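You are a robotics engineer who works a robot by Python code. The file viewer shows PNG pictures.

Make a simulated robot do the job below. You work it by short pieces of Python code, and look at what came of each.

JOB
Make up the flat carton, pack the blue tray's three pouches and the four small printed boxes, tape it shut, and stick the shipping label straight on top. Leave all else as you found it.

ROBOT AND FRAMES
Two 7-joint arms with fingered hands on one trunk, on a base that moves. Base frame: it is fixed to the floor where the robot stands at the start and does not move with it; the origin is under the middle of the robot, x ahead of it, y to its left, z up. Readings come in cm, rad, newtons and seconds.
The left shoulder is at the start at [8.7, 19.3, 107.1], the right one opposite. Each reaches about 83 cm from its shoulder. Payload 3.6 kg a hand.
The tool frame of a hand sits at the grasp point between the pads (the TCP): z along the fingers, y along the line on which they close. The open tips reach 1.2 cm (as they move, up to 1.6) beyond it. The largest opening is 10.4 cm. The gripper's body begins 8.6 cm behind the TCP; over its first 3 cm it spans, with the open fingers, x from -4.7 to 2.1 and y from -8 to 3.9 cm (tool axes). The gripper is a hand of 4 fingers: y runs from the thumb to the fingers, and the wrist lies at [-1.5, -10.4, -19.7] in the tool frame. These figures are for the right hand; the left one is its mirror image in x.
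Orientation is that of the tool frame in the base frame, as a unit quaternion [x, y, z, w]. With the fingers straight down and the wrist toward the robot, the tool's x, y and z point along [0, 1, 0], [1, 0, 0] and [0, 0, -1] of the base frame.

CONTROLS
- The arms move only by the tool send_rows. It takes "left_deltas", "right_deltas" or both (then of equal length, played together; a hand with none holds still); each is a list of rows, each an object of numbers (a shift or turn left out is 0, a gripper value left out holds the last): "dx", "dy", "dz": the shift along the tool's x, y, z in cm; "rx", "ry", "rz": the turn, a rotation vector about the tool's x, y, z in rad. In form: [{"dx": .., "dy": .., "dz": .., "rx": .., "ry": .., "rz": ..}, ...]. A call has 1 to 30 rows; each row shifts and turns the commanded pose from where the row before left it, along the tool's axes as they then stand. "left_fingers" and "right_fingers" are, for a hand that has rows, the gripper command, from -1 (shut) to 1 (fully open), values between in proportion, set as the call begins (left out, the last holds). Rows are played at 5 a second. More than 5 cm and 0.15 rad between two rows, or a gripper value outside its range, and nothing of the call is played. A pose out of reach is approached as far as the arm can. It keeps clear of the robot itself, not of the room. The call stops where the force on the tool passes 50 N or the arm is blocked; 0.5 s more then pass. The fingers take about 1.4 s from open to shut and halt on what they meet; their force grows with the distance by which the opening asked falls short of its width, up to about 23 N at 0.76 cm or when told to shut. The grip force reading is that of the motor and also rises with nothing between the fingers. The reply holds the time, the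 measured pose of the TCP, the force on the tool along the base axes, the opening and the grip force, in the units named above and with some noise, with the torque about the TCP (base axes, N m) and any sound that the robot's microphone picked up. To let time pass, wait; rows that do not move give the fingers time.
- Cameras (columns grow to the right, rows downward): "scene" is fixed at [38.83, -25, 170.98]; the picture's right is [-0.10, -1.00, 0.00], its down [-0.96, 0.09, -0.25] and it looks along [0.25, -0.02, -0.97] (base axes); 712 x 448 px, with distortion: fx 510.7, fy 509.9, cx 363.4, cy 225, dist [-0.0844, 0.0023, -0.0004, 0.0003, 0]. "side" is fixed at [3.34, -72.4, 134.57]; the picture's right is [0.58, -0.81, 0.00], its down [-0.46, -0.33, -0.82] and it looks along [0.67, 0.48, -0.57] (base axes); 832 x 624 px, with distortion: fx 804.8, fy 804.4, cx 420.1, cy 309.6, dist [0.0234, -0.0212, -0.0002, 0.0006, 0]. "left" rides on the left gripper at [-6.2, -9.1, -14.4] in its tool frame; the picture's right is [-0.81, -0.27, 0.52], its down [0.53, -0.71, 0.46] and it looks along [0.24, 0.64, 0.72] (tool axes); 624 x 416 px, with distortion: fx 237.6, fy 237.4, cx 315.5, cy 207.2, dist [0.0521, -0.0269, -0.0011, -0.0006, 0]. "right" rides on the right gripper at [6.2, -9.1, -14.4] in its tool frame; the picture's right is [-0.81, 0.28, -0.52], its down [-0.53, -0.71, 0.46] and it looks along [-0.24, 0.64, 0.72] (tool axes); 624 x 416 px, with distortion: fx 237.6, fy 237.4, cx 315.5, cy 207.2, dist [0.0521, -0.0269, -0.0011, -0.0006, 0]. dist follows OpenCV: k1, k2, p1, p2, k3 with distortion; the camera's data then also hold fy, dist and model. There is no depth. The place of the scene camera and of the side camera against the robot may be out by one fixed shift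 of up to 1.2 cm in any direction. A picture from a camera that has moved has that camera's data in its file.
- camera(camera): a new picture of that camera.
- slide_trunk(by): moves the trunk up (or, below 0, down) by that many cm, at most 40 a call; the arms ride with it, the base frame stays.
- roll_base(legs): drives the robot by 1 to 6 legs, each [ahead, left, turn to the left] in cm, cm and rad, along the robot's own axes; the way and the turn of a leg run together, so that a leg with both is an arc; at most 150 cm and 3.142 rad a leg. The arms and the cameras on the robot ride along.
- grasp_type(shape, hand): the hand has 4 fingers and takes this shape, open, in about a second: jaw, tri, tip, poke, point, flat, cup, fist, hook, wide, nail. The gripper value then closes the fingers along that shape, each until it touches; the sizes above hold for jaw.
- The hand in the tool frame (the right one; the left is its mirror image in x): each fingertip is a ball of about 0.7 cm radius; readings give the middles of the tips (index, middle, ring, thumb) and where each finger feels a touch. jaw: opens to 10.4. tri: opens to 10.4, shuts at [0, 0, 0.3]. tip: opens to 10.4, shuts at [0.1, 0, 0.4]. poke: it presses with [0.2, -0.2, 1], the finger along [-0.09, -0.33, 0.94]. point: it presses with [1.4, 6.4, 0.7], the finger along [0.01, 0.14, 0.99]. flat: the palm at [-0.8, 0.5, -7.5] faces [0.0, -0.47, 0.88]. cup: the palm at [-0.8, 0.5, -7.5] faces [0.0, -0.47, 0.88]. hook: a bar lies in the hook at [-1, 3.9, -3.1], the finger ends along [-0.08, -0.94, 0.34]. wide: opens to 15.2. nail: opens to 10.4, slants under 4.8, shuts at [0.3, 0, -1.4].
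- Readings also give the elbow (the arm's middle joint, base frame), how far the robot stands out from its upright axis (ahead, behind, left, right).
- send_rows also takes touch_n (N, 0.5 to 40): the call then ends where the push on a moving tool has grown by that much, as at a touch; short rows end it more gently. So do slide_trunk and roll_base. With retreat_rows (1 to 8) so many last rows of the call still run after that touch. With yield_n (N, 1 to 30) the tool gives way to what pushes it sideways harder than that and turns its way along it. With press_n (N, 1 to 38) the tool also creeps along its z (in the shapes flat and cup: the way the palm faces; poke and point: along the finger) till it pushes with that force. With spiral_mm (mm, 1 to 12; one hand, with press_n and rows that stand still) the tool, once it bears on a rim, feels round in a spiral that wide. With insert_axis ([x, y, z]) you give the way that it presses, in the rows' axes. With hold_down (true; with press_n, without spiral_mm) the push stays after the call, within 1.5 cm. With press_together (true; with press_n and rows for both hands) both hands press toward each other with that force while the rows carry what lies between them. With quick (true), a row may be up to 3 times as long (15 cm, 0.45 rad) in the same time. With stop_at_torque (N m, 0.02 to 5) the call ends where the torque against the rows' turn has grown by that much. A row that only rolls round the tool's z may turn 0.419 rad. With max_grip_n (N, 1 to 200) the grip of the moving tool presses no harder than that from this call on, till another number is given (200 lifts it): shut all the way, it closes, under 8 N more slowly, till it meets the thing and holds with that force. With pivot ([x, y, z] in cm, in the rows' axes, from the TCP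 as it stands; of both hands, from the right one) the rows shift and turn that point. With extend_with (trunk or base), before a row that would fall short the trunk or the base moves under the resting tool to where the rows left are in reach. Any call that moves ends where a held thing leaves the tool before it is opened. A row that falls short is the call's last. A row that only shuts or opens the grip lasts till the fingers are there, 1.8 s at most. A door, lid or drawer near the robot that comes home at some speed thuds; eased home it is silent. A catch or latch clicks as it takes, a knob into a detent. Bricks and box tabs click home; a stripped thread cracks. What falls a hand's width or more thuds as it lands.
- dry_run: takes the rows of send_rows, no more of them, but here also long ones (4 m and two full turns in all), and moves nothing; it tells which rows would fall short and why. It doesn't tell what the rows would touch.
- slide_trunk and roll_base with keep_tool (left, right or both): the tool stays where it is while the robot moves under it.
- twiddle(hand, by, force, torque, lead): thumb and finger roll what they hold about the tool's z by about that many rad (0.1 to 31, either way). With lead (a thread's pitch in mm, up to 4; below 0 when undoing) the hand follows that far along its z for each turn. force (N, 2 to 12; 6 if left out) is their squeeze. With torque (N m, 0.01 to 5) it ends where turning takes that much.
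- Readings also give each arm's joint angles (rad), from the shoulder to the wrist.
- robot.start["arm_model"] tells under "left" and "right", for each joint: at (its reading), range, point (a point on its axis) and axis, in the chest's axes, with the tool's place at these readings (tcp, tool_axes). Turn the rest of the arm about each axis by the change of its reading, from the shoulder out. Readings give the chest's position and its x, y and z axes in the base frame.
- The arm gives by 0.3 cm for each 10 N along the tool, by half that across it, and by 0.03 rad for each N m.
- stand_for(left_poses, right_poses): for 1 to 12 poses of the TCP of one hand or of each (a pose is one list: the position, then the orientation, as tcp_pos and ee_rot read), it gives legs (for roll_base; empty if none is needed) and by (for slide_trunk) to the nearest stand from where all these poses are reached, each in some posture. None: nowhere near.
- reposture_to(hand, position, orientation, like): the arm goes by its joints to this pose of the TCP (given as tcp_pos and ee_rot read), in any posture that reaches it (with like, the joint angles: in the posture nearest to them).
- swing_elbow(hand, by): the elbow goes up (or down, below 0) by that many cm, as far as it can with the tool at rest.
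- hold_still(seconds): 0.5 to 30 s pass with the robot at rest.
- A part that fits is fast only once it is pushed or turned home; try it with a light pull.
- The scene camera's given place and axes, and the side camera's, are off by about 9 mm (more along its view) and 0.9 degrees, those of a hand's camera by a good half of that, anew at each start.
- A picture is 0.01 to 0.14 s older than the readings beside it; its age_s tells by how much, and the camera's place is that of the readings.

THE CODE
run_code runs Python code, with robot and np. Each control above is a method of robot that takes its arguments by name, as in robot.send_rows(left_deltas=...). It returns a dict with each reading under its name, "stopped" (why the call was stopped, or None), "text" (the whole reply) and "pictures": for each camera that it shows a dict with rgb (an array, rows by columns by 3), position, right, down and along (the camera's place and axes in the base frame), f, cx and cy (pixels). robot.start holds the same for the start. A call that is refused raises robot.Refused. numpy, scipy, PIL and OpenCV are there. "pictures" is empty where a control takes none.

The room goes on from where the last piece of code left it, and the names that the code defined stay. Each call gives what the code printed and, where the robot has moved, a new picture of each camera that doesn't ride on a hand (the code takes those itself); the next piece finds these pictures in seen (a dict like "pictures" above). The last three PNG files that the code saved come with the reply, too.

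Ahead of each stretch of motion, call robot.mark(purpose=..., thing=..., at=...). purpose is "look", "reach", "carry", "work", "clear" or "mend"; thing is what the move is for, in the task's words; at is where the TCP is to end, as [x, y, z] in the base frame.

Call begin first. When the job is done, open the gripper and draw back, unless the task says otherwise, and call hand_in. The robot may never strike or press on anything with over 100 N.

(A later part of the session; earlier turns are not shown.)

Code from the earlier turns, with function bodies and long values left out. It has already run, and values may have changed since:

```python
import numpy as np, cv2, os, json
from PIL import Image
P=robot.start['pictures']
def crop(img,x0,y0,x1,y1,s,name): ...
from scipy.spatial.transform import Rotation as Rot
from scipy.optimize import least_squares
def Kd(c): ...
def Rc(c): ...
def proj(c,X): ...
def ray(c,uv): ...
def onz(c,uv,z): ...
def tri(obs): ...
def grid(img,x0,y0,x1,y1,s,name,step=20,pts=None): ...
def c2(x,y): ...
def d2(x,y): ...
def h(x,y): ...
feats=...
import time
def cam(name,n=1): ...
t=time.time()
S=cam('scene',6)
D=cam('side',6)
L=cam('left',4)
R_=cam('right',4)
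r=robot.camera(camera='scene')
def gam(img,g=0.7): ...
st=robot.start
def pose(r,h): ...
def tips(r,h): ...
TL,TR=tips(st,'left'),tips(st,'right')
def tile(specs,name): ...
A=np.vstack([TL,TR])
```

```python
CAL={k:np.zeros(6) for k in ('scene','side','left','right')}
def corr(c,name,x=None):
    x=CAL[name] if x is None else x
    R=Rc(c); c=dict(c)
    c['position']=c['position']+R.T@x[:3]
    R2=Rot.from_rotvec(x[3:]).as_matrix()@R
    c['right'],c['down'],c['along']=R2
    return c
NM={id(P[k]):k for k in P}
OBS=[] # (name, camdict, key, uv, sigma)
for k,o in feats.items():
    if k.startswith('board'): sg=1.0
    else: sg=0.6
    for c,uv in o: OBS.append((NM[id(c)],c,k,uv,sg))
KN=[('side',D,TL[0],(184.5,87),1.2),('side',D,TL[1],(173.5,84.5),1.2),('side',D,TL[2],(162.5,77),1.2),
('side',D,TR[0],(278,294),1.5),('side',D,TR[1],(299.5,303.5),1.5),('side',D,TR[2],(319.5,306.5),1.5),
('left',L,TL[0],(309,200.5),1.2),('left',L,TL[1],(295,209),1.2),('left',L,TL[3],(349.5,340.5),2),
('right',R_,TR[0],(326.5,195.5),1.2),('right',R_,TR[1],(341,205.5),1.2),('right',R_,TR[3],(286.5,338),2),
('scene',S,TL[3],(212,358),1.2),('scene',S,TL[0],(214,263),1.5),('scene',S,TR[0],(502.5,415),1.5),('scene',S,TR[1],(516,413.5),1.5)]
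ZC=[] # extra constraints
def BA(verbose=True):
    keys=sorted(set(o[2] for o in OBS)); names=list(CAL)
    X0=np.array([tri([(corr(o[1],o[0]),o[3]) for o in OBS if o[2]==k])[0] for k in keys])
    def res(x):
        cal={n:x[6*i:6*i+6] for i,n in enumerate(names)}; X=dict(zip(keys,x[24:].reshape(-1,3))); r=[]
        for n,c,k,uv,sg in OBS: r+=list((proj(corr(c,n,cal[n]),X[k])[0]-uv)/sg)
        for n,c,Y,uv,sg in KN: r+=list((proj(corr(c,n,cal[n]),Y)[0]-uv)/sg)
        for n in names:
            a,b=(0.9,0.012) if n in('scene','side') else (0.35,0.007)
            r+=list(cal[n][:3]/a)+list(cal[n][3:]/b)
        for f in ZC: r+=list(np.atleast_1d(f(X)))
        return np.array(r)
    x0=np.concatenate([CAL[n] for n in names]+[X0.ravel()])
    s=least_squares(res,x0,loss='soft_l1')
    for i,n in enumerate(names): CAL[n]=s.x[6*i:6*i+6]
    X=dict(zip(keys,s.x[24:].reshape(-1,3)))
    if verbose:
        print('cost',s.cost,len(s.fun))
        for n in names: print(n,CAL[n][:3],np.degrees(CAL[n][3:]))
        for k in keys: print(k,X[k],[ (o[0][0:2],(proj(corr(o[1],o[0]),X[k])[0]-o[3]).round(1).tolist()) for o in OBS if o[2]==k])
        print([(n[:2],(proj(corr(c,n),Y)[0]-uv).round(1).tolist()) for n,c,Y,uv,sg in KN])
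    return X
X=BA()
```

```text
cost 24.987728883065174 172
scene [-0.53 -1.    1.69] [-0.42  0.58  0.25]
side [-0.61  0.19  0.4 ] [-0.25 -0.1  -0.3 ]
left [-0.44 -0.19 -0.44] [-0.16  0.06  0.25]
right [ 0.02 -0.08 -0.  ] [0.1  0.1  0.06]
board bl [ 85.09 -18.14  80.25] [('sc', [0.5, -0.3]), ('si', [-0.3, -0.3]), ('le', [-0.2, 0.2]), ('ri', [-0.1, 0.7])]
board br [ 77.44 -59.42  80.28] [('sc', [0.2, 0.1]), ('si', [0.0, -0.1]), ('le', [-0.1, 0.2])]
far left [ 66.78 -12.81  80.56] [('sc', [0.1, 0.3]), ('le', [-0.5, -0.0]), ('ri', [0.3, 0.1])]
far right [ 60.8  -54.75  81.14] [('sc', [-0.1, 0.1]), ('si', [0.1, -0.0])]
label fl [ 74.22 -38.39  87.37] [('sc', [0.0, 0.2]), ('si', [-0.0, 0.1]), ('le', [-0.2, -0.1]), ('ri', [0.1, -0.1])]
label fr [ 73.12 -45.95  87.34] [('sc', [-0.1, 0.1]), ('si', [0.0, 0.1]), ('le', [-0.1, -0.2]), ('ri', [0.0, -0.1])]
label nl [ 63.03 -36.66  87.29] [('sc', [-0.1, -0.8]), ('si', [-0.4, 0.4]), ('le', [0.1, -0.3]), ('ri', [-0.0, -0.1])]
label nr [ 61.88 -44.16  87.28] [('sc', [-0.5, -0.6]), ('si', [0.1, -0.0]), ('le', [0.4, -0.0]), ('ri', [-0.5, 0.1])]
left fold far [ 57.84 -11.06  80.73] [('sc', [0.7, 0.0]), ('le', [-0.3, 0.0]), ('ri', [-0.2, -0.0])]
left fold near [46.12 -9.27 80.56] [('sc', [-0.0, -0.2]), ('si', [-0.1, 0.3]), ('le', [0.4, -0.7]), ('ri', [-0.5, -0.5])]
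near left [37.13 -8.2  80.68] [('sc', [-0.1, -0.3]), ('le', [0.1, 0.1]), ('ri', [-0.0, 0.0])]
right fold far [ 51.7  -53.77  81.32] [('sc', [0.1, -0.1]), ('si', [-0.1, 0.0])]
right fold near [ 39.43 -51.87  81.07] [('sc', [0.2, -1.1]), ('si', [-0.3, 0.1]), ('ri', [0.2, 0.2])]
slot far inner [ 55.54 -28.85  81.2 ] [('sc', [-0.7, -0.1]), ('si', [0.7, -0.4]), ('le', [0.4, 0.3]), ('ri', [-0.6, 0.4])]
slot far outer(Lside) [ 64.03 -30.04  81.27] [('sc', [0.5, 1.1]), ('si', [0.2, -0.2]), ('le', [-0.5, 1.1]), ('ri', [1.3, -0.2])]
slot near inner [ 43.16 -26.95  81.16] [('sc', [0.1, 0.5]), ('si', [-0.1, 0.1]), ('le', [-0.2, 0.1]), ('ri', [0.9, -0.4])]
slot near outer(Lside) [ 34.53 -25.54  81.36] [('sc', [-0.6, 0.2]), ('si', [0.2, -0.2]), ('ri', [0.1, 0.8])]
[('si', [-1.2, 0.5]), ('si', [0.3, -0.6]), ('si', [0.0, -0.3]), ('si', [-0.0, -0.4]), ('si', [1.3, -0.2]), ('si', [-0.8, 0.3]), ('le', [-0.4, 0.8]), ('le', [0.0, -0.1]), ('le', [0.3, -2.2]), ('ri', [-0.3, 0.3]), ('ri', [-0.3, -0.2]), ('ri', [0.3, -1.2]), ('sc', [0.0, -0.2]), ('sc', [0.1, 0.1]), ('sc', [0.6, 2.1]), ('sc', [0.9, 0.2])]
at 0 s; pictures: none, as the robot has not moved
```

```python
TH=np.radians(-8.8); ZT=80.2
RT=Rot.from_euler('z',TH).as_matrix()
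def W(u,v=None,z=None):
    p=np.array(u if v is None else [u,v,z],float); return p@RT.T
def T(p): return np.array(p,float)@RT
def ortho(c,z,u0,u1,v0,v1,s,name=None,step=5,g=0.8):
    us=u1-(np.arange(int((u1-u0)*s))+.5)/s; vs=v1-(np.arange(int((v1-v0)*s))+.5)/s
    V,U=np.meshgrid(vs,us); Xw=W(np.stack([U,V,np.full_like(U,z)],-1).reshape(-1,3))
    uv=proj(c,Xw); Y=(Xw-c['position'])@Rc(c).T
    bad=(Y[:,2]<1)|(np.hypot(Y[:,0],Y[:,1])>1.75*Y[:,2]); uv[bad]=-10
    uv=uv.reshape(U.shape+(2,)).astype(np.float32)
    im=gam(cv2.remap(c['rgb'],uv[...,0],uv[...,1],cv2.INTER_CUBIC),g).copy()
    for u in np.arange(np.ceil(u0/step)*step,u1,step):
        y=int((u1-u)*s); cv2.line(im,(0,y),(10,y),(255,255,0),1); cv2.putText(im,'%g'%u,(12,y+4),0,0.4,(255,255,0),1)
        for v in np.arange(np.ceil(v0/step)*step,v1,step): cv2.circle(im,(int((v1-v)*s),y),1,(0,255,255),-1)
    for v in np.arange(np.ceil(v0/step)*step,v1,step):
        x=int((v1-v)*s); cv2.line(im,(x,0),(x,10),(255,255,0),1); cv2.putText(im,'%g'%v,(x-10,22),0,0.4,(255,255,0),1)
    if name: Image.fromarray(im).save(name)
    return im
Sc,Dc,Lc,Rcam=corr(S,'scene'),corr(D,'side'),corr(L,'left'),corr(R_,'right')
ortho(Sc,ZT,25,115,-60,45,11,'a.png')
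for k in X: print(k,T(X[k]))
print('robot origin',T([-0.32,0.18,0]))
```

```text
board bl [86.87 -4.91 80.25]
board br [ 85.62 -46.87  80.28]
far left [67.95 -2.45 80.56]
far right [ 68.46 -44.8   81.14]
label fl [ 79.22 -26.58  87.37]
label fr [ 79.29 -34.22  87.34]
label nl [ 67.9  -26.58  87.29]
label nr [ 67.91 -34.17  87.28]
left fold far [58.85 -2.08 80.73]
left fold near [46.99 -2.1  80.56]
near left [37.95 -2.42 80.68]
right fold far [ 59.32 -45.23  81.32]
right fold near [ 46.9  -45.22  81.07]
slot far inner [ 59.3  -20.02  81.2 ]
slot far outer(Lside) [ 67.87 -19.89  81.27]
slot near inner [ 46.78 -20.03  81.16]
slot near outer(Lside) [ 38.03 -19.96  81.36]
robot origin [-0.34  0.13  0.  ]
at 0 s; pictures: a.png
```

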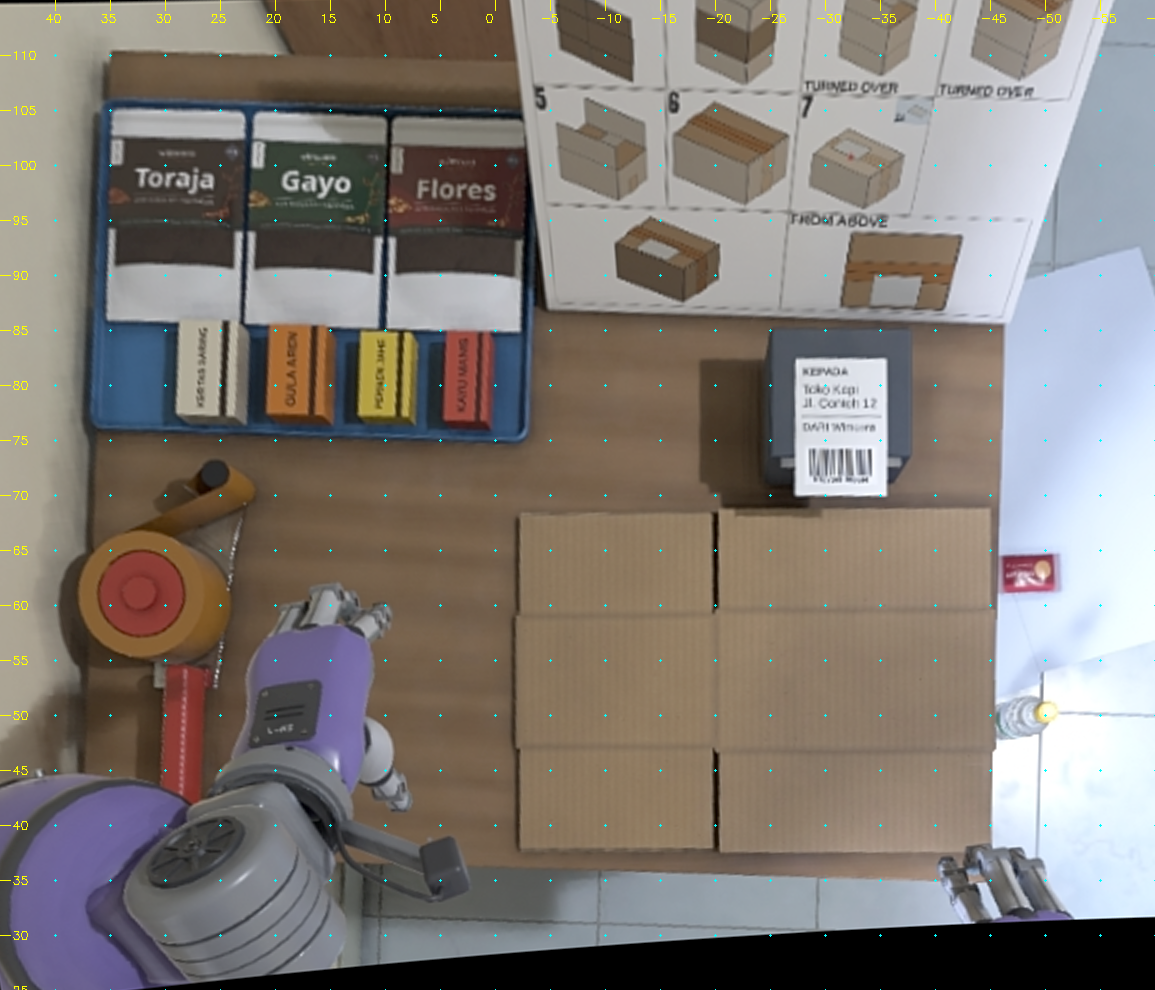

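```python
AM=robot.start['arm_model']
def rotm(a,t):
    K=np.array([[0,-a[2],a[1]],[a[2],0,-a[0]],[-a[1],a[0],0]]); return np.eye(3)+np.sin(t)*K+(1-np.cos(t))*K@K
ARM={}
for hnd in('left','right'):
    m=AM[hnd]; ax=np.array(m['axis'],float); ax/=np.linalg.norm(ax,axis=1)[:,None]
    U,_,Vt=np.linalg.svd(np.array(m['tool_axes'],float).T)
    ARM[hnd]=dict(q0=np.array(m['at']),rng=np.array(m['range']),pt=np.array(m['point'],float),ax=ax,tcp=np.array(m['tcp'],float),R=U@Vt)
def chest(r): 
    U,_,Vt=np.linalg.svd(np.array(r['chest axes'],float).T); return np.array(r['chest position'],float),U@Vt
def fk(hnd,q,ch):
    a=ARM[hnd]; R=ch[1].copy(); t=ch[0].copy(); pts=[];axs=[]
    for i in range(7):
        pts.append(R@a['pt'][i]+t); axs.append(R@a['ax'][i])
        Ri=rotm(a['ax'][i],q[i]-a['q0'][i]); t=t+R@(a['pt'][i]-Ri@a['pt'][i]); R=R@Ri
    return R@a['tcp']+t,R@a['R'],np.array(pts),np.array(axs)
for hnd in ARM:
    p,R,pts,axs=fk(hnd,st[hnd+'_joint angles'],chest(st)); print(p,R.round(2).tolist(),pts)
print('bottle',T(onz(Sc,(533,336),0)),T(onz(Sc,(554,333),22)),'sachet',T(onz(Sc,(544,262),0)))
print('foot',T(onz(Rcam,h(105,730),0)),T(onz(Rcam,h(50,830),0)),T(onz(Rcam,h(75,712),0)))
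print('legs',T(onz(Rcam,h(90,430),0)),T(onz(Rcam,h(398,662),0)))
print('wall base',T(onz(Rcam,h(0,450),0)),T(onz(Rcam,h(165,372),0)),T(onz(Rcam,h(5,428),0)))
print('chair?',T(onz(Rcam,h(866,778),0)),T(onz(Rcam,h(1060,795),0)))
grid(gam(R_['rgb'],0.6),0,100,312,416,3,'a.png',20)
grid(gam(R_['rgb'],1.3),312,250,624,416,3,'b.png',20)
print(robot.dry_run(right_deltas=[{'dz':10}])['text'])
```

```text
[ 48.01  -5.92 107.16] [[-0.0, 1.0, -0.0], [1.0, 0.0, 0.0], [0.0, -0.0, -1.0]] [[  8.57  12.47 107.06]
 [  8.57  19.27 107.06]
 [ 17.67  20.69 108.74]
 [ 39.05  21.42 114.02]
 [ 40.49  13.07 118.67]
 [ 37.58  -4.47 126.89]
 [ 40.89  -4.46 122.5 ]]
[ 26.48 -40.55 106.67] [[0.0, 1.0, -0.0], [1.0, -0.0, 0.0], [0.0, -0.0, -1.0]] [[  8.57 -12.45 107.06]
 [  8.57 -19.25 107.06]
 [  6.87 -28.11 104.56]
 [  4.02 -49.7  101.23]
 [  8.08 -49.09 109.98]
 [ 16.06 -42.05 126.41]
 [ 19.37 -42.05 122.01]]
bottle [ 54.9  -71.72   0.  ] [ 54.6  -70.89  22.  ] sachet [ 79.95 -75.84   0.  ]
foot [  9.47 -10.61   0.  ] [ -4.14 -14.91   0.  ] [ 9.26 -5.35  0.  ]
legs [41.95 31.65  0.  ] [ 38.77 -41.3    0.  ]
wall base [31.27 36.88  0.  ] [58.18 34.48  0.  ] [34.33 39.9   0.  ]
chair? [  81.33 -176.78    0.  ] [ 125.3  -284.67    0.  ]
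every row is in reach
right fingertips at the last pose, as now bent (base frame): [[32.4, -39.9, 96.4], [32.5, -41.6, 96.3], [32.5, -43.3, 96.7], [20.7, -40.5, 96.5]]
at 0 s; pictures: scene, side, a.png, b.png
```

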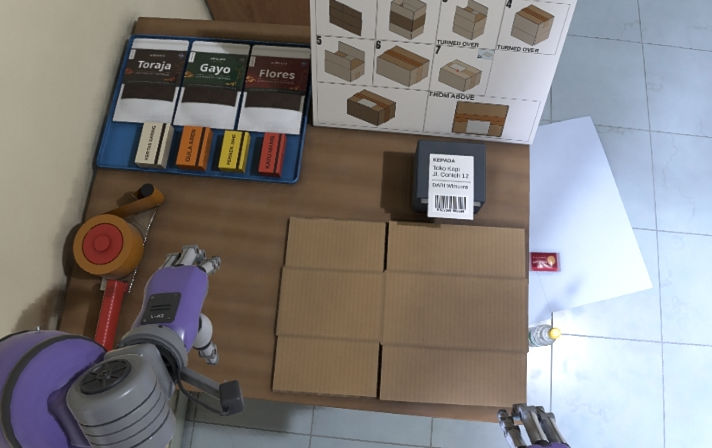

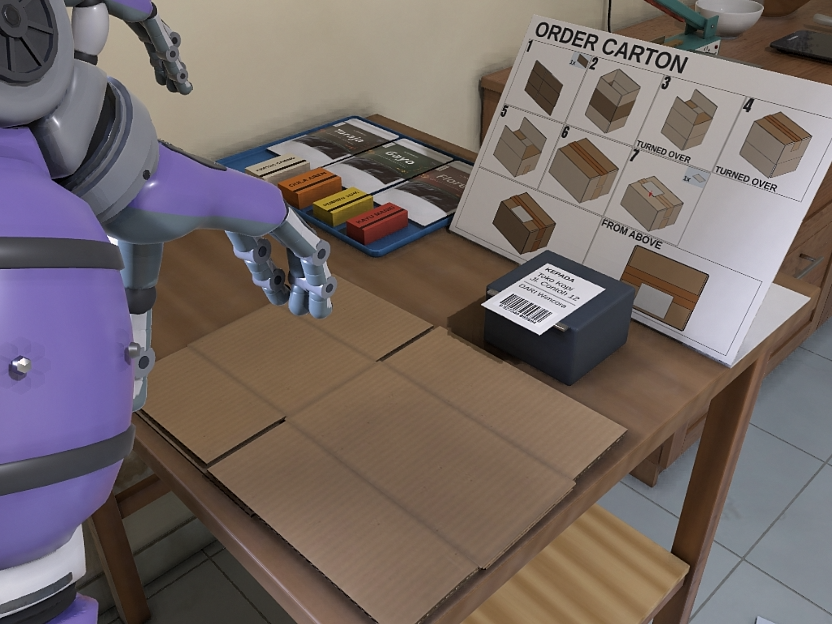

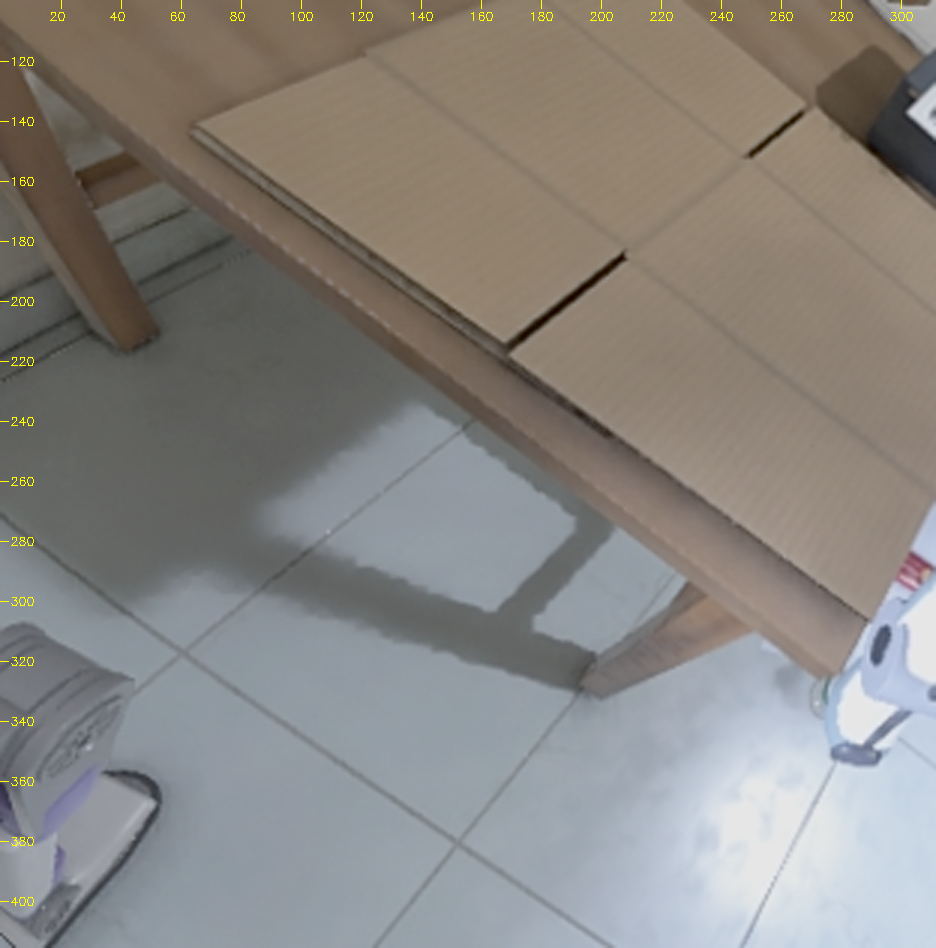

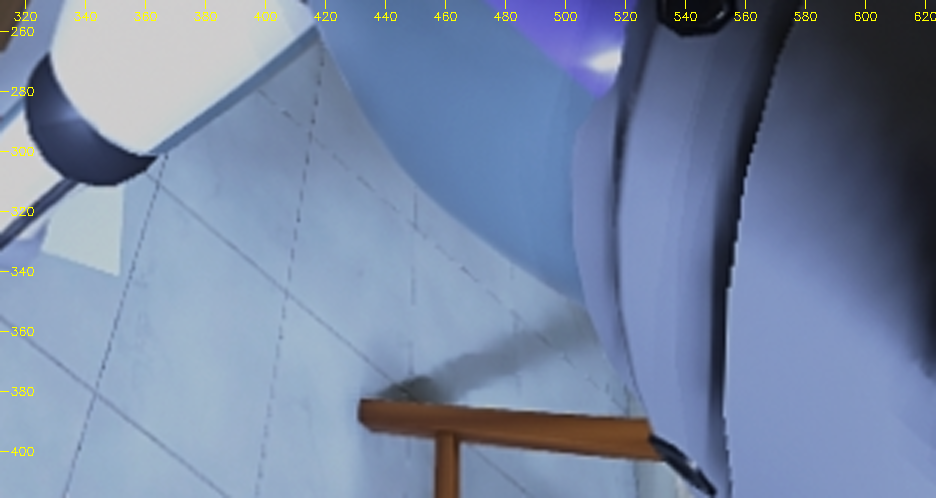

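```python
LAST=dict(st); CMD={}; LOG=[]
def upd(r,reset=True):
    LAST.update({k:v for k,v in r.items() if k not in('pictures',)}); LOG.append({k:v for k,v in r.items() if k not in('pictures',)})
    if reset:
        for hnd in('left','right'): CMD[hnd]=poseT(hnd)
    return r
def poseT(hnd,r=None):
    p,R=pose(r or LAST,hnd); return T(p),RT.T@R
def tipsT(hnd,r=None): return T(tips(r or LAST,hnd))
def show(r=None,hands=('left','right')):
    r=r or LAST
    print('t',r.get('clock'),'stopped:',r.get('stopped'))
    for hnd in hands:
        p,R=poseT(hnd,r)
        print(hnd[0].upper(),'p',p,'y',R[:,1],'z',R[:,2],'F',T(r[hnd+'_force']).round(1),'M',T(r[hnd+'_moment']),'gap',r[hnd+'_finger_gap'],r[hnd+'_grasp_force'],'elb',T(r[hnd+'_elbow']).round(0),'q',np.array(r[hnd+'_joint angles']))
    known=('clock','left_tcp','right_tcp','left_ee','right_ee','left_force','right_force','left_moment','right_moment','left_finger_gap','right_finger_gap','left_grasp_force','right_grasp_force','left_shape','right_shape','left_fingertips','right_fingertips','left_joint','right_joint','left_elbow','right_elbow','trunk travel','robot x','stands out','chest')
    for l in r.get('text','').split('\n'):
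        if l.strip() and not l.startswith(known): print('  >',l)
def base_now():
    x,y,hd=LAST['robot x, y, heading']; return T([x,y,0])[:2],hd-TH
def leg_to(u,v,hd=0.0):
    p,h0=base_now(); d=np.array([u,v])-p; c,s=np.cos(h0),np.sin(h0); d=np.array([c*d[0]+s*d[1],-s*d[0]+c*d[1]]); a=hd-h0
    V=np.eye(2) if abs(a)<1e-4 else np.array([[np.sin(a),-(1-np.cos(a))],[1-np.cos(a),np.sin(a)]])/a
    w=np.linalg.solve(V,d); return [float(w[0]),float(w[1]),float(a)]
def mark(purpose,thing,at): robot.mark(purpose=purpose,thing=thing,at=[float(x) for x in W(at)])
def camc(name,n=1):
    c=cam(name,n); cc=corr(c,name); cc['raw']=c; cc['name']=name; return cc
mark('reach','flat carton',[53,-2,82])
r=upd(robot.slide_trunk(by=20,keep_tool='both')); show(r)
print(r['chest position'],r['chest axes'],r['trunk travel left (down, up)'],r['stands out'],r['robot x, y, heading'])
print(leg_to(2,-14))
```

```text
t 3.7 stopped: None
L p [ 48.41   1.54 107.2 ] y [0.99 0.15 0.  ] z [ 0.  0. -1.] F [ 0.1  0.  -0.2] M [-0.03  0.01  0.01] gap 10.35 0.2 elb [ 30.  29. 125.] q [ 1.75  0.25 -1.5   1.8   0.85 -1.61  1.51]
R p [ 32.55 -35.98 106.6 ] y [ 0.99  0.15 -0.  ] z [-0. -0. -1.] F [-0.3 -0.5  0.5] M [ 0.03  0.02 -0.05] gap 10.37 0.1 elb [ -0. -43. 109.] q [-0.27  0.73  1.05  2.44  1.2  -1.63  0.09]
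[1.37, 0.0, 128.17] [[0.9644, 0.0, -0.2644], [0.0, 1.0, 0.0], [0.2644, 0.0, 0.9644]] [-50.0, 3.6] [55.8, 26.0, 29.4, 49.6] [-0.32, 0.18, -0.004]
[1.2826326363368687, -14.277870174029959, -0.14958897417550102]
at 4 s; pictures: scene, side
```

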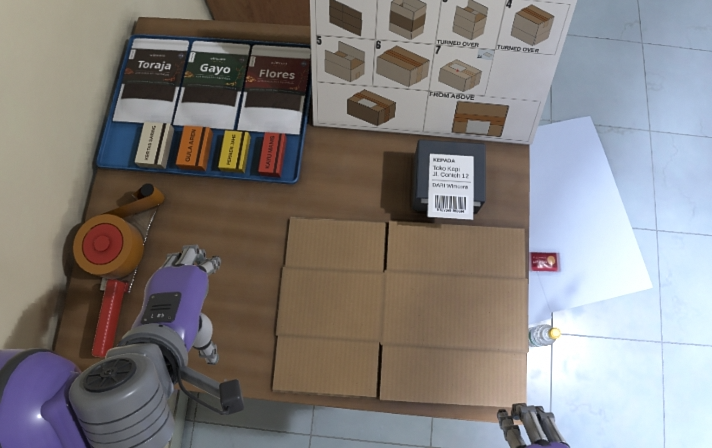

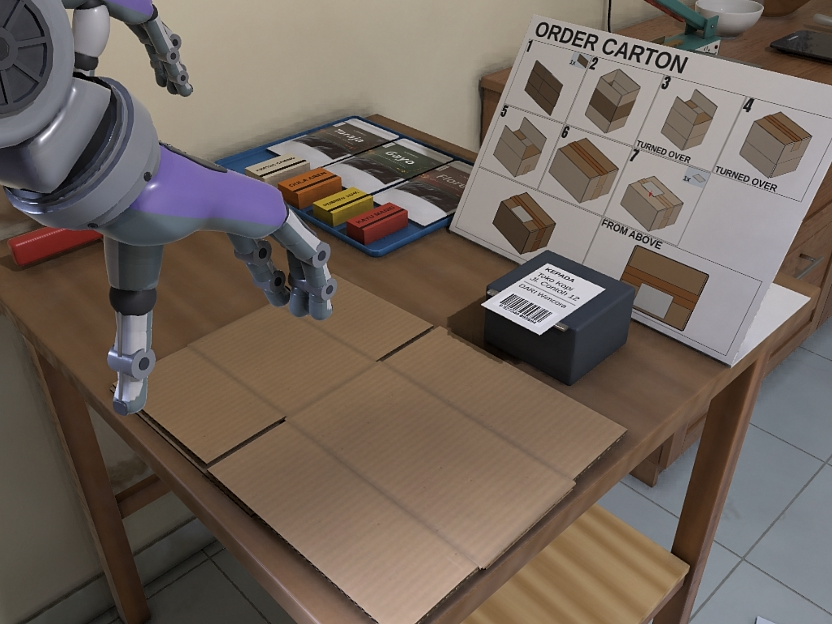

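```python
S1=camc('scene',2); D1=camc('side',2)
r=upd(robot.roll_base(legs=[leg_to(2,-14)],keep_tool='left')); show(r)
print(base_now(),r['stands out'])
r=upd(robot.grasp_type(shape='flat',hand='left')); 
r=upd(robot.grasp_type(shape='flat',hand='right')); show(r)
print(r['left_fingertips'],r['right_fingertips'])
L2=camc('left',2);R2=camc('right',2)
Image.fromarray(np.hstack([gam(L2['rgb']),R2['rgb']])).save('a.png')
```

```text
t 7.1 stopped: None
L p [ 48.41   1.59 107.17] y [0.99 0.15 0.  ] z [ 0.   -0.01 -1.  ] F [0.2 0.  0. ] M [-0.01  0.01 -0.01] gap 10.35 0.0 elb [ 27.  28. 125.] q [ 1.7   0.91 -1.45  2.2   0.88 -1.53  1.42]
R p [ 29.24 -54.55 106.56] y [1. 0. 0.] z [ 0. -0. -1.] F [ 0.1 -0.7 -0.6] M [ 0.   -0.02 -0.01] gap 10.37 0.1 elb [ -4. -56. 108.] q [-0.27  0.73  1.05  2.44  1.2  -1.63  0.09]
(array([  2.6 , -14.17]), np.float64(0.0025889741755010243)) [53.6, 26.0, 48.7, 49.6]
t 8.9 stopped: None
L p [ 48.45   1.58 107.15] y [0.99 0.15 0.  ] z [ 0. -0. -1.] F [ 0.4 -0.1  0.3] M [ 0.01 -0.03  0.04] gap 0.03 0.2 elb [ 27.  28. 125.] q [ 1.7   0.91 -1.45  2.2   0.88 -1.53  1.42]
R p [ 29.29 -54.54 106.56] y [1. 0. 0.] z [ 0. -0. -1.] F [ 0.5  0.1 -0.6] M [0.01 0.   0.  ] gap 0.02 0.1 elb [ -4. -56. 108.] q [-0.27  0.73  1.05  2.44  1.2  -1.63  0.09]
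[[-1.11, 9.33, -2.01], [0.99, 10.59, -2.01], [3.34, 9.87, -2.33], [-3.78, 5.72, -4.67]] [[1.09, 9.19, -2.01], [-0.99, 10.29, -1.57], [-3.22, 9.49, -2.11], [4.74, 5.12, -4.37]]
at 9 s; pictures: scene, side, a.png
```

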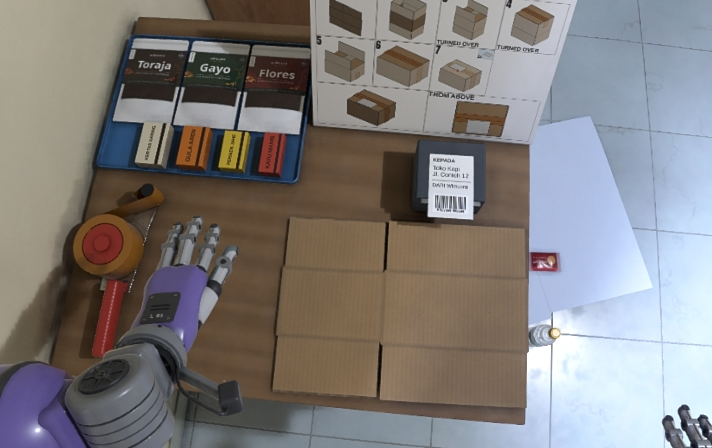

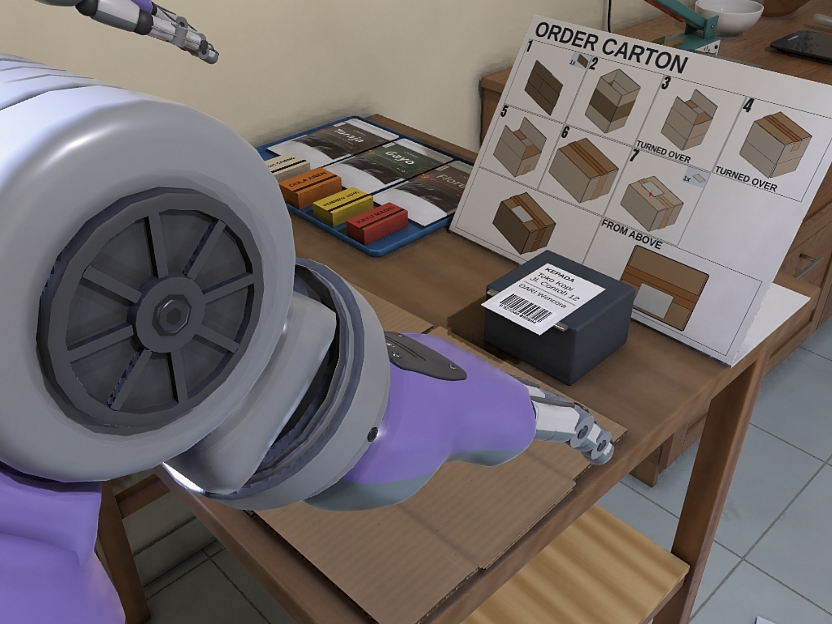

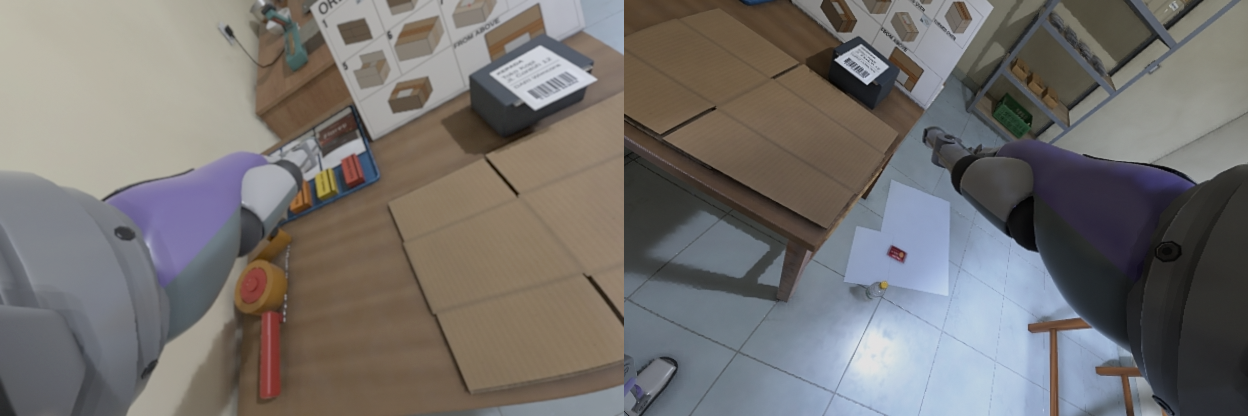

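```python
from scipy.interpolate import PchipInterpolator, CubicSpline
from scipy.spatial.transform import Slerp
def unit(v): v=np.array(v,float); return v/np.linalg.norm(v)
def Rx(d): return Rot.from_euler('x',d,degrees=True).as_matrix()
def Ry(d): return Rot.from_euler('y',d,degrees=True).as_matrix()
def Rz(d): return Rot.from_euler('z',d,degrees=True).as_matrix()
def Ryz(y,z):
    z=unit(z); y=unit(np.array(y,float)-np.dot(y,z)*z); return np.column_stack([np.cross(y,z),y,z])
Ft,Nt=unit([0,.88,.47]),unit([0,-.47,.88])
def Rflat(f,n): return Ryz(f,n)@Ryz(Ft,Nt).T
def at(p,R,c=(0,0,0)): return (np.array(p,float)-R@np.array(c,float),R)
def dense(start,wps,n=40,smooth=True):
    ps=np.array([start[0]]+[w[0] for w in wps]); Rs=Rot.from_matrix(np.array([start[1]]+[w[1] for w in wps])); K=len(wps)
    s=np.linspace(0,K,K*n+1); k=np.arange(K+1)
    pp=PchipInterpolator(k,ps)(s) if (smooth and K>1) else np.array([np.interp(s,k,ps[:,i]) for i in range(3)]).T
    return pp,Slerp(k,Rs)(s)
def plan(left=None,right=None,v=4.0,w=0.125,smooth=True,ease=True,start=None):
    H={k:x for k,x in(('left',left),('right',right)) if x is not None}; start=start or CMD
    K=max(len(x) for x in H.values()); assert all(len(x)==K for x in H.values())
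    Dn={k:dense(start[k],x,40 if K<8 else 8,smooth) for k,x in H.items()}
    m=np.max([np.maximum(np.linalg.norm(np.diff(p,axis=0),axis=1)/v,(R[:-1].inv()*R[1:]).magnitude()/w) for p,R in Dn.values()],0)+1e-9
    c=np.r_[0,np.cumsum(m)]; tot=c[-1]
    if ease and tot>1.5:
        N=int(np.ceil(tot+1.1)); wts=np.ones(N); wts[0]=0.5; wts[-1]=0.4
    else: N=max(1,int(np.ceil(tot-1e-6))); wts=np.ones(N)
    cs=np.minimum(np.cumsum(wts)/wts.sum()*tot,tot); out={}
    for k,(p,R) in Dn.items():
        pp=np.array([np.interp(cs,c,p[:,i]) for i in range(3)]).T; RR=Slerp(c,R)(cs).as_matrix(); out[k]=list(zip(pp,RR))
    return out
def torows(start,poses):
    p,R=start; rows=[]
    for p2,R2 in poses:
        d=R.T@(p2-p); r=Rot.from_matrix(R.T@R2).as_rotvec()
        rows.append(dict(zip(('dx','dy','dz','rx','ry','rz'),[round(float(x),5) for x in np.r_[d,r]]))); p,R=p2,R2
    return rows
def dry(pl,start=None):
    start=start or CMD; kw={}
    for k,ps in pl.items():
        n=len(ps); idx=np.unique(np.round(np.linspace(0,n-1,min(n,30))).astype(int)); kw[k+'_deltas']=torows(start[k],[ps[i] for i in idx])
    r=robot.dry_run(**kw); print('\n'.join(l for l in r['text'].split('\n') if 'fingertips at' not in l)); return r
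def run(pl,lf=None,rf=None,quiet=False,**kw):
    N=len(next(iter(pl.values()))); nch=int(np.ceil(N/30)); b=np.round(np.linspace(0,N,nch+1)).astype(int)
    for i,j in zip(b[:-1],b[1:]):
        a={k+'_deltas':torows(CMD[k],ps[i:j]) for k,ps in pl.items()}
        if lf is not None: a['left_fingers']=float(lf)
        if rf is not None: a['right_fingers']=float(rf)
        r=robot.send_rows(**a,**kw); upd(r,reset=False)
        for k in pl:
            tgt=pl[k][j-1]; me=poseT(k); e=np.linalg.norm(me[0]-tgt[0]); ea=Rot.from_matrix(me[1].T@tgt[1]).magnitude()
            if r['stopped'] or 'press_n' in kw or 'yield_n' in kw: CMD[k]=me
            else:
                CMD[k]=tgt
                if e>0.35 or ea>0.03: print('  off',k,(me[0]-tgt[0]),round(ea,3))
                if e>1.5 or ea>0.1: CMD[k]=me
        if r['stopped']: break
    if not quiet: show(r,tuple(pl))
    return r
def go(left=None,right=None,v=4.0,w=0.125,smooth=True,ease=True,**kw): return run(plan(left,right,v,w,smooth,ease),**kw)
def sh(hnd,d): return (CMD[hnd][0]+np.array(d,float),CMD[hnd][1])
def chestT(r=None):
    c=chest(r or LAST); return T(c[0]),RT.T@c[1]
def iksim(hnd,poses,q=None,ch=None,every=None):
    ch=ch or chestT(); q=np.array(LAST[hnd+'_joint angles'] if q is None else q,float); rg=ARM[hnd]['rng']; out=[]
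    for p,R in poses:
        for it in range(25):
            pp,RR,pts,axs=fk(hnd,q,ch); e=np.r_[(p-pp)/20,Rot.from_matrix(R@RR.T).as_rotvec()]
            J=np.vstack([np.cross(axs,pp-pts).T/20,axs.T]); Ji=J.T@np.linalg.inv(J@J.T+1e-4*np.eye(6))
            g=np.clip(rg[:,0]+.35-q,0,None)-np.clip(q-rg[:,1]+.35,0,None)
            dq=Ji@e+(np.eye(7)-Ji@J)@g*(0.3 if it<8 else 0); dq*=min(1,0.2/max(np.abs(dq).max(),1e-9)); q=np.clip(q+dq,rg[:,0],rg[:,1])
            if it>8 and np.abs(e).max()<1e-3: break
        out.append((q.copy(),np.linalg.norm(e[:3])*20+np.linalg.norm(e[3:])*20,pts[3],pts[5]))
    if every:
        for i in list(range(0,len(out)-1,every))+[len(out)-1]: print(hnd[0],i,out[i][0],'err %.1f'%out[i][1],'elb',out[i][2].round(0),'wr',out[i][3].round(0))
    return out
PALM=np.array([0,.5,-7.5])
cR=PALM+8.3*Ft+1.3*Nt+[-1,0,0]; cL=np.array([0.99,10.59,-2.01])
RL0=Rz(10)@Rx(20)@Rflat([0,-1,0],[0,0,-1]); RR0=Rflat([0,0,-1],[0,1,0])
print('left f',RL0@Ft)
pl=plan(left=[at([55,2,92],Rz(25)@RL0,cL),at([53.5,0,83],RL0,cL)],right=[at([50,-52,94],Rz(-30)@Rx(0)@RR0,cR),at([53.5,-47.3,81.0],RR0,cR)])
print(len(pl['left']));dry(pl)
for k in pl: iksim(k,pl[k],every=3)
```

```text
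left f [ 0.16 -0.93 -0.34]
24
every row is in reach
l 0 [ 1.69  0.94 -1.45  2.2   0.86 -1.49  1.39] err 0.0 elb [ 26.  29. 125.] wr [ 38.   2. 126.]
l 3 [ 1.6   1.06 -1.5   2.2   0.79 -1.23  1.2 ] err 0.0 elb [ 23.  31. 124.] wr [ 38.   6. 122.]
l 6 [ 1.54  1.16 -1.54  2.15  0.77 -0.96  0.99] err 0.0 elb [ 20.  33. 123.] wr [ 38.  10. 119.]
l 9 [ 1.5   1.21 -1.6   2.05  0.85 -0.7   0.72] err 0.0 elb [ 18.  33. 123.] wr [ 38.  14. 115.]
l 12 [ 1.5   1.22 -1.7   1.93  1.07 -0.48  0.34] err 0.0 elb [ 18.  34. 123.] wr [ 39.  17. 112.]
l 15 [ 1.52  1.19 -1.79  1.79  1.55 -0.35 -0.28] err 0.0 elb [ 19.  33. 123.] wr [ 40.  20. 109.]
l 18 [ 1.38  1.15 -1.66  1.65  2.02 -0.43 -0.93] err 0.0 elb [ 19.  33. 121.] wr [ 42.  21. 107.]
l 21 [ 1.18  0.9  -1.47  1.19  2.3  -0.76 -1.56] err 0.0 elb [ 23.  28. 115.] wr [ 47.  23. 100.]
l 23 [ 1.18  0.75 -1.44  0.91  2.33 -0.96 -1.77] err 0.0 elb [ 25.  24. 113.] wr [50. 23. 98.]
r 0 [-0.25  0.77  1.    2.41  1.17 -1.63  0.17] err 0.0 elb [ -3. -57. 109.] wr [ 20. -56. 126.]
r 3 [-0.07  0.97  0.69  2.25  1.1  -1.62  0.65] err 0.0 elb [  3. -60. 112.] wr [ 27. -56. 126.]
r 6 [ 0.19  1.12  0.33  2.05  1.13 -1.58  1.05] err 0.0 elb [  8. -62. 115.] wr [ 34. -56. 125.]
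r 9 [ 0.54  1.09 -0.01  1.84  1.15 -1.62  1.35] err 0.0 elb [ 13. -61. 114.] wr [ 39. -56. 124.]
r 12 [ 0.72  0.98 -0.14  1.66  1.15 -1.68  1.61] err 0.0 elb [ 16. -59. 113.] wr [ 44. -57. 122.]
r 15 [ 0.78  0.9  -0.18  1.53  1.18 -1.67  1.89] err 0.0 elb [ 18. -57. 112.] wr [ 46. -57. 120.]
r 18 [ 0.75  0.84 -0.13  1.48  1.22 -1.65  2.18] err 0.0 elb [ 18. -56. 110.] wr [ 46. -58. 118.]
r 21 [ 0.87  0.7  -0.32  1.15  1.18 -1.6   1.73] err 0.0 elb [ 22. -53. 109.] wr [ 51. -56. 110.]
r 23 [ 0.96  0.6  -0.41  0.9   1.14 -1.54  1.46] err 0.0 elb [ 25. -50. 109.] wr [ 53. -54. 105.]
at 9 s; pictures: scene, side
```

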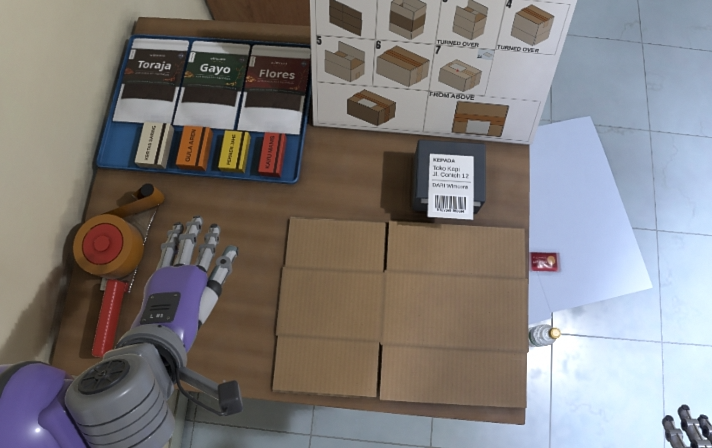

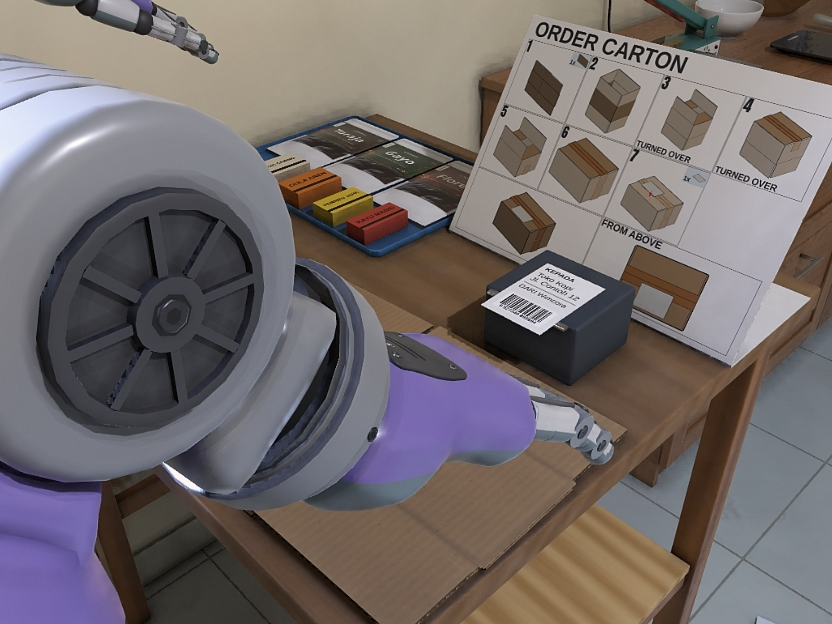

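```python
def mid(a,b,t): return Slerp([0,1],Rot.from_matrix([a,b]))(t).as_matrix()
print(tipsT('left'))
for name,wp in dict(a=at([60,-6,88],mid(CMD['left'][1],RL0,0.35),cL),b=at([62,-3,88],mid(CMD['left'][1],RL0,0.25),cL),c=at([60,-8,90],mid(CMD['left'][1],RL0,0.5),cL),d=at([60,-2,86],mid(CMD['left'][1],RL0,0.4),cL)).items():
    pl=plan(left=[wp,at([53.5,0,83],RL0,cL)]); o=iksim('left',pl['left'])
    print(name,len(o),max(x[2][1] for x in o).round(1),o[-1][2],'min thumb z',min((p+R@[-3.8,5.7,-4.7])[2] for p,R in pl['left']).round(1),'cam z',min((p+R@[-6.2,-9.1,-14.4])[2] for p,R in pl['left']).round(1))
```

```text
[[ 57.84   1.88 109.18]
 [ 58.77   4.14 109.17]
 [ 57.71   6.36 109.48]
 [ 54.66  -1.29 111.84]]
a 15 28.0 [ 29.45  23.09 118.01] min thumb z 85.0 cam z 92.5
b 16 28.0 [ 29.4   23.13 117.97] min thumb z 85.0 cam z 92.5
c 14 28.1 [ 29.48  23.06 118.04] min thumb z 85.0 cam z 92.5
d 15 29.0 [ 29.4   23.13 117.96] min thumb z 85.0 cam z 92.5
at 9 s; pictures: none, as the robot has not moved
```

```python
mark('reach','flat carton',at([53.5,0,81],RL0,cL)[0])
pl=plan(left=[at([59,-5,89],mid(CMD['left'][1],RL0,0.5),cL),at([53.5,0,82.3],RL0,cL)],right=[at([50,-52,94],mid(CMD['right'][1],RR0,0.65),cR),at([53.5,-47.3,81.0],RR0,cR)])
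n=len(pl['left']); print(n)
r=run(pl)
print(r['stands out'],tipsT('left'),tipsT('right'))
L3=camc('left',2);R3=camc('right',2)
Image.fromarray(np.hstack([gam(L3['rgb']),gam(R3['rgb'])])).save('a.png')
```

```text
17
t 12.9 stopped: None
L p [50.76  9.83 78.93] y [ 0.17 -0.98  0.14] z [ 0.02 -0.14 -0.99] F [-0.3 -0.2  0. ] M [ 0.03 -0.01  0.01] gap 0.03 0.0 elb [ 31.  21. 119.] q [ 1.58  0.59 -2.51  0.87  0.28  0.87  0.89]
R p [ 54.27 -41.67  86.28] y [ 0.   -0.47 -0.88] z [-0.01  0.88 -0.47] F [-0.   0.8 -0.4] M [-0.03 -0.02  0.  ] gap 0.02 0.0 elb [ 24. -49. 108.] q [ 0.93  0.54 -0.26  0.91  1.02 -1.6   1.43]
  > left joints allow a turn about the tool's z of: [0.349, -4.014]
  > right joints allow a turn about the tool's z of: [0.349, -1.745]
[59.7, 26.0, 45.0, 47.5] [[51.22  0.82 82.24]
 [53.5  -0.04 82.42]
 [55.69  1.11 82.63]
 [47.57  4.35 84.37]] [[ 55.36 -47.84  78.94]
 [ 53.2  -48.32  77.8 ]
 [ 51.13 -48.45  78.7 ]
 [ 58.44 -48.5   83.5 ]]
at 13 s; pictures: scene, side, a.png
```

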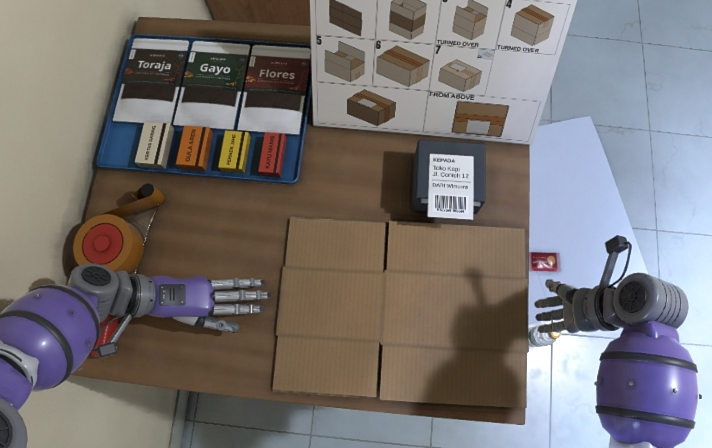

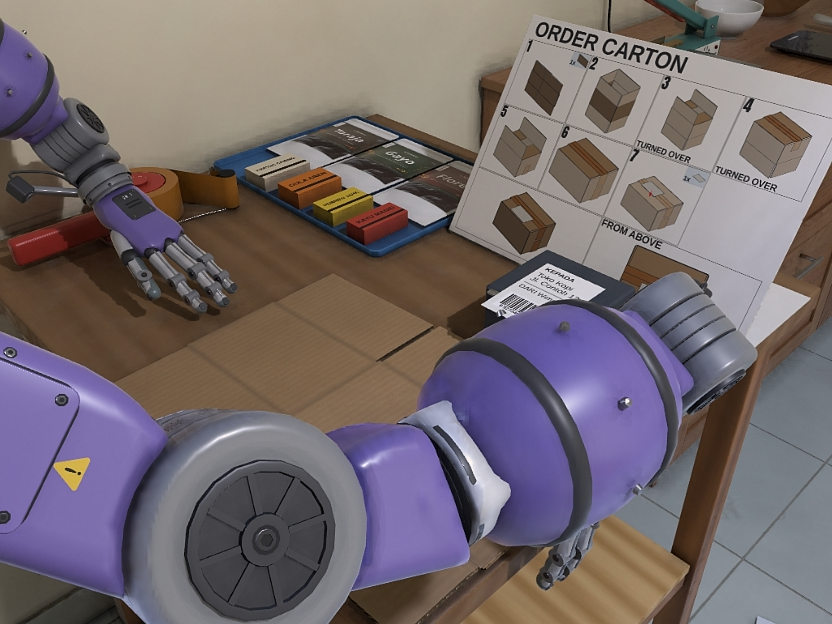

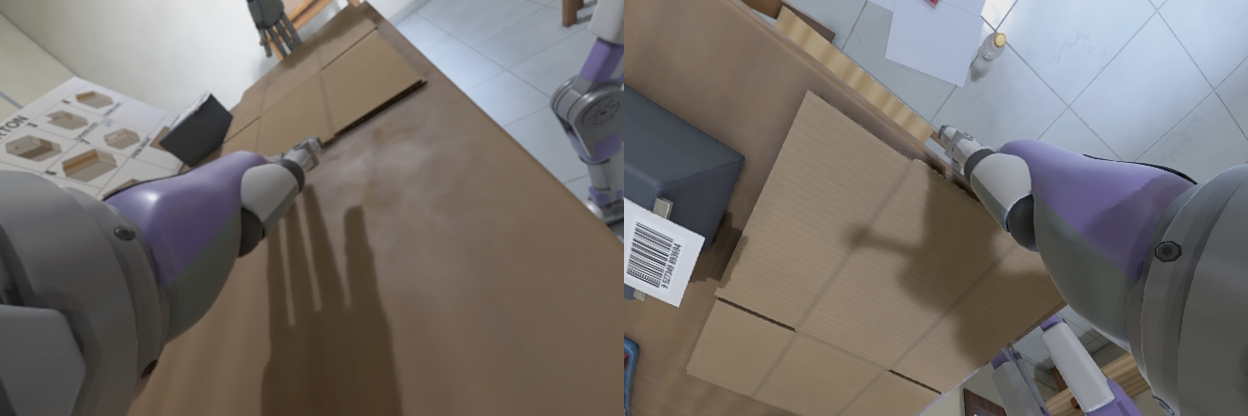

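```python
D3=camc('side',5); S3=camc('scene',3)
grid(gam(D3['rgb'],0.65),0,140,260,290,5,'a.png',10)
grid(gam(D3['rgb'],0.75),205,100,485,270,4.6,'b.png',10)
mark('reach','flat carton',sh('left',[0,0,-1.5])[0])
r=go(left=[sh('left',[0,0,-2.0])],v=0.25,ease=False,touch_n=2.0)
print(tipsT('left'))
```

```text
t 15.2 stopped: stopped in row 8 (left hand): the force on the tool changed by as much as was asked; the commanded pose now lies on the row's line, as far along as the tool got
L p [50.71  9.76 77.01] y [ 0.17 -0.98  0.14] z [ 0.02 -0.14 -0.99] F [ 0.5  1.  -0.1] M [-0.08 -0.    0.  ] gap 0.03 0.1 elb [ 29.  21. 116.] q [ 1.44  0.61 -2.24  0.76  0.03  0.9   0.99]
  > left_touch: [-, [1.14, 10.6, -1.41], -, -]
  > left joints allow a turn about the tool's z of: [0.175, -3.84]
  > stopped in row 8 (left hand): the force on the tool changed by as much as was asked; the commanded pose now lies on the row's line, as far along as the tool got
[[51.07  0.56 80.52]
 [53.61 -0.18 80.5 ]
 [55.64  1.04 80.71]
 [47.52  4.28 82.45]]
at 15 s; pictures: scene, side, a.png, b.png
```

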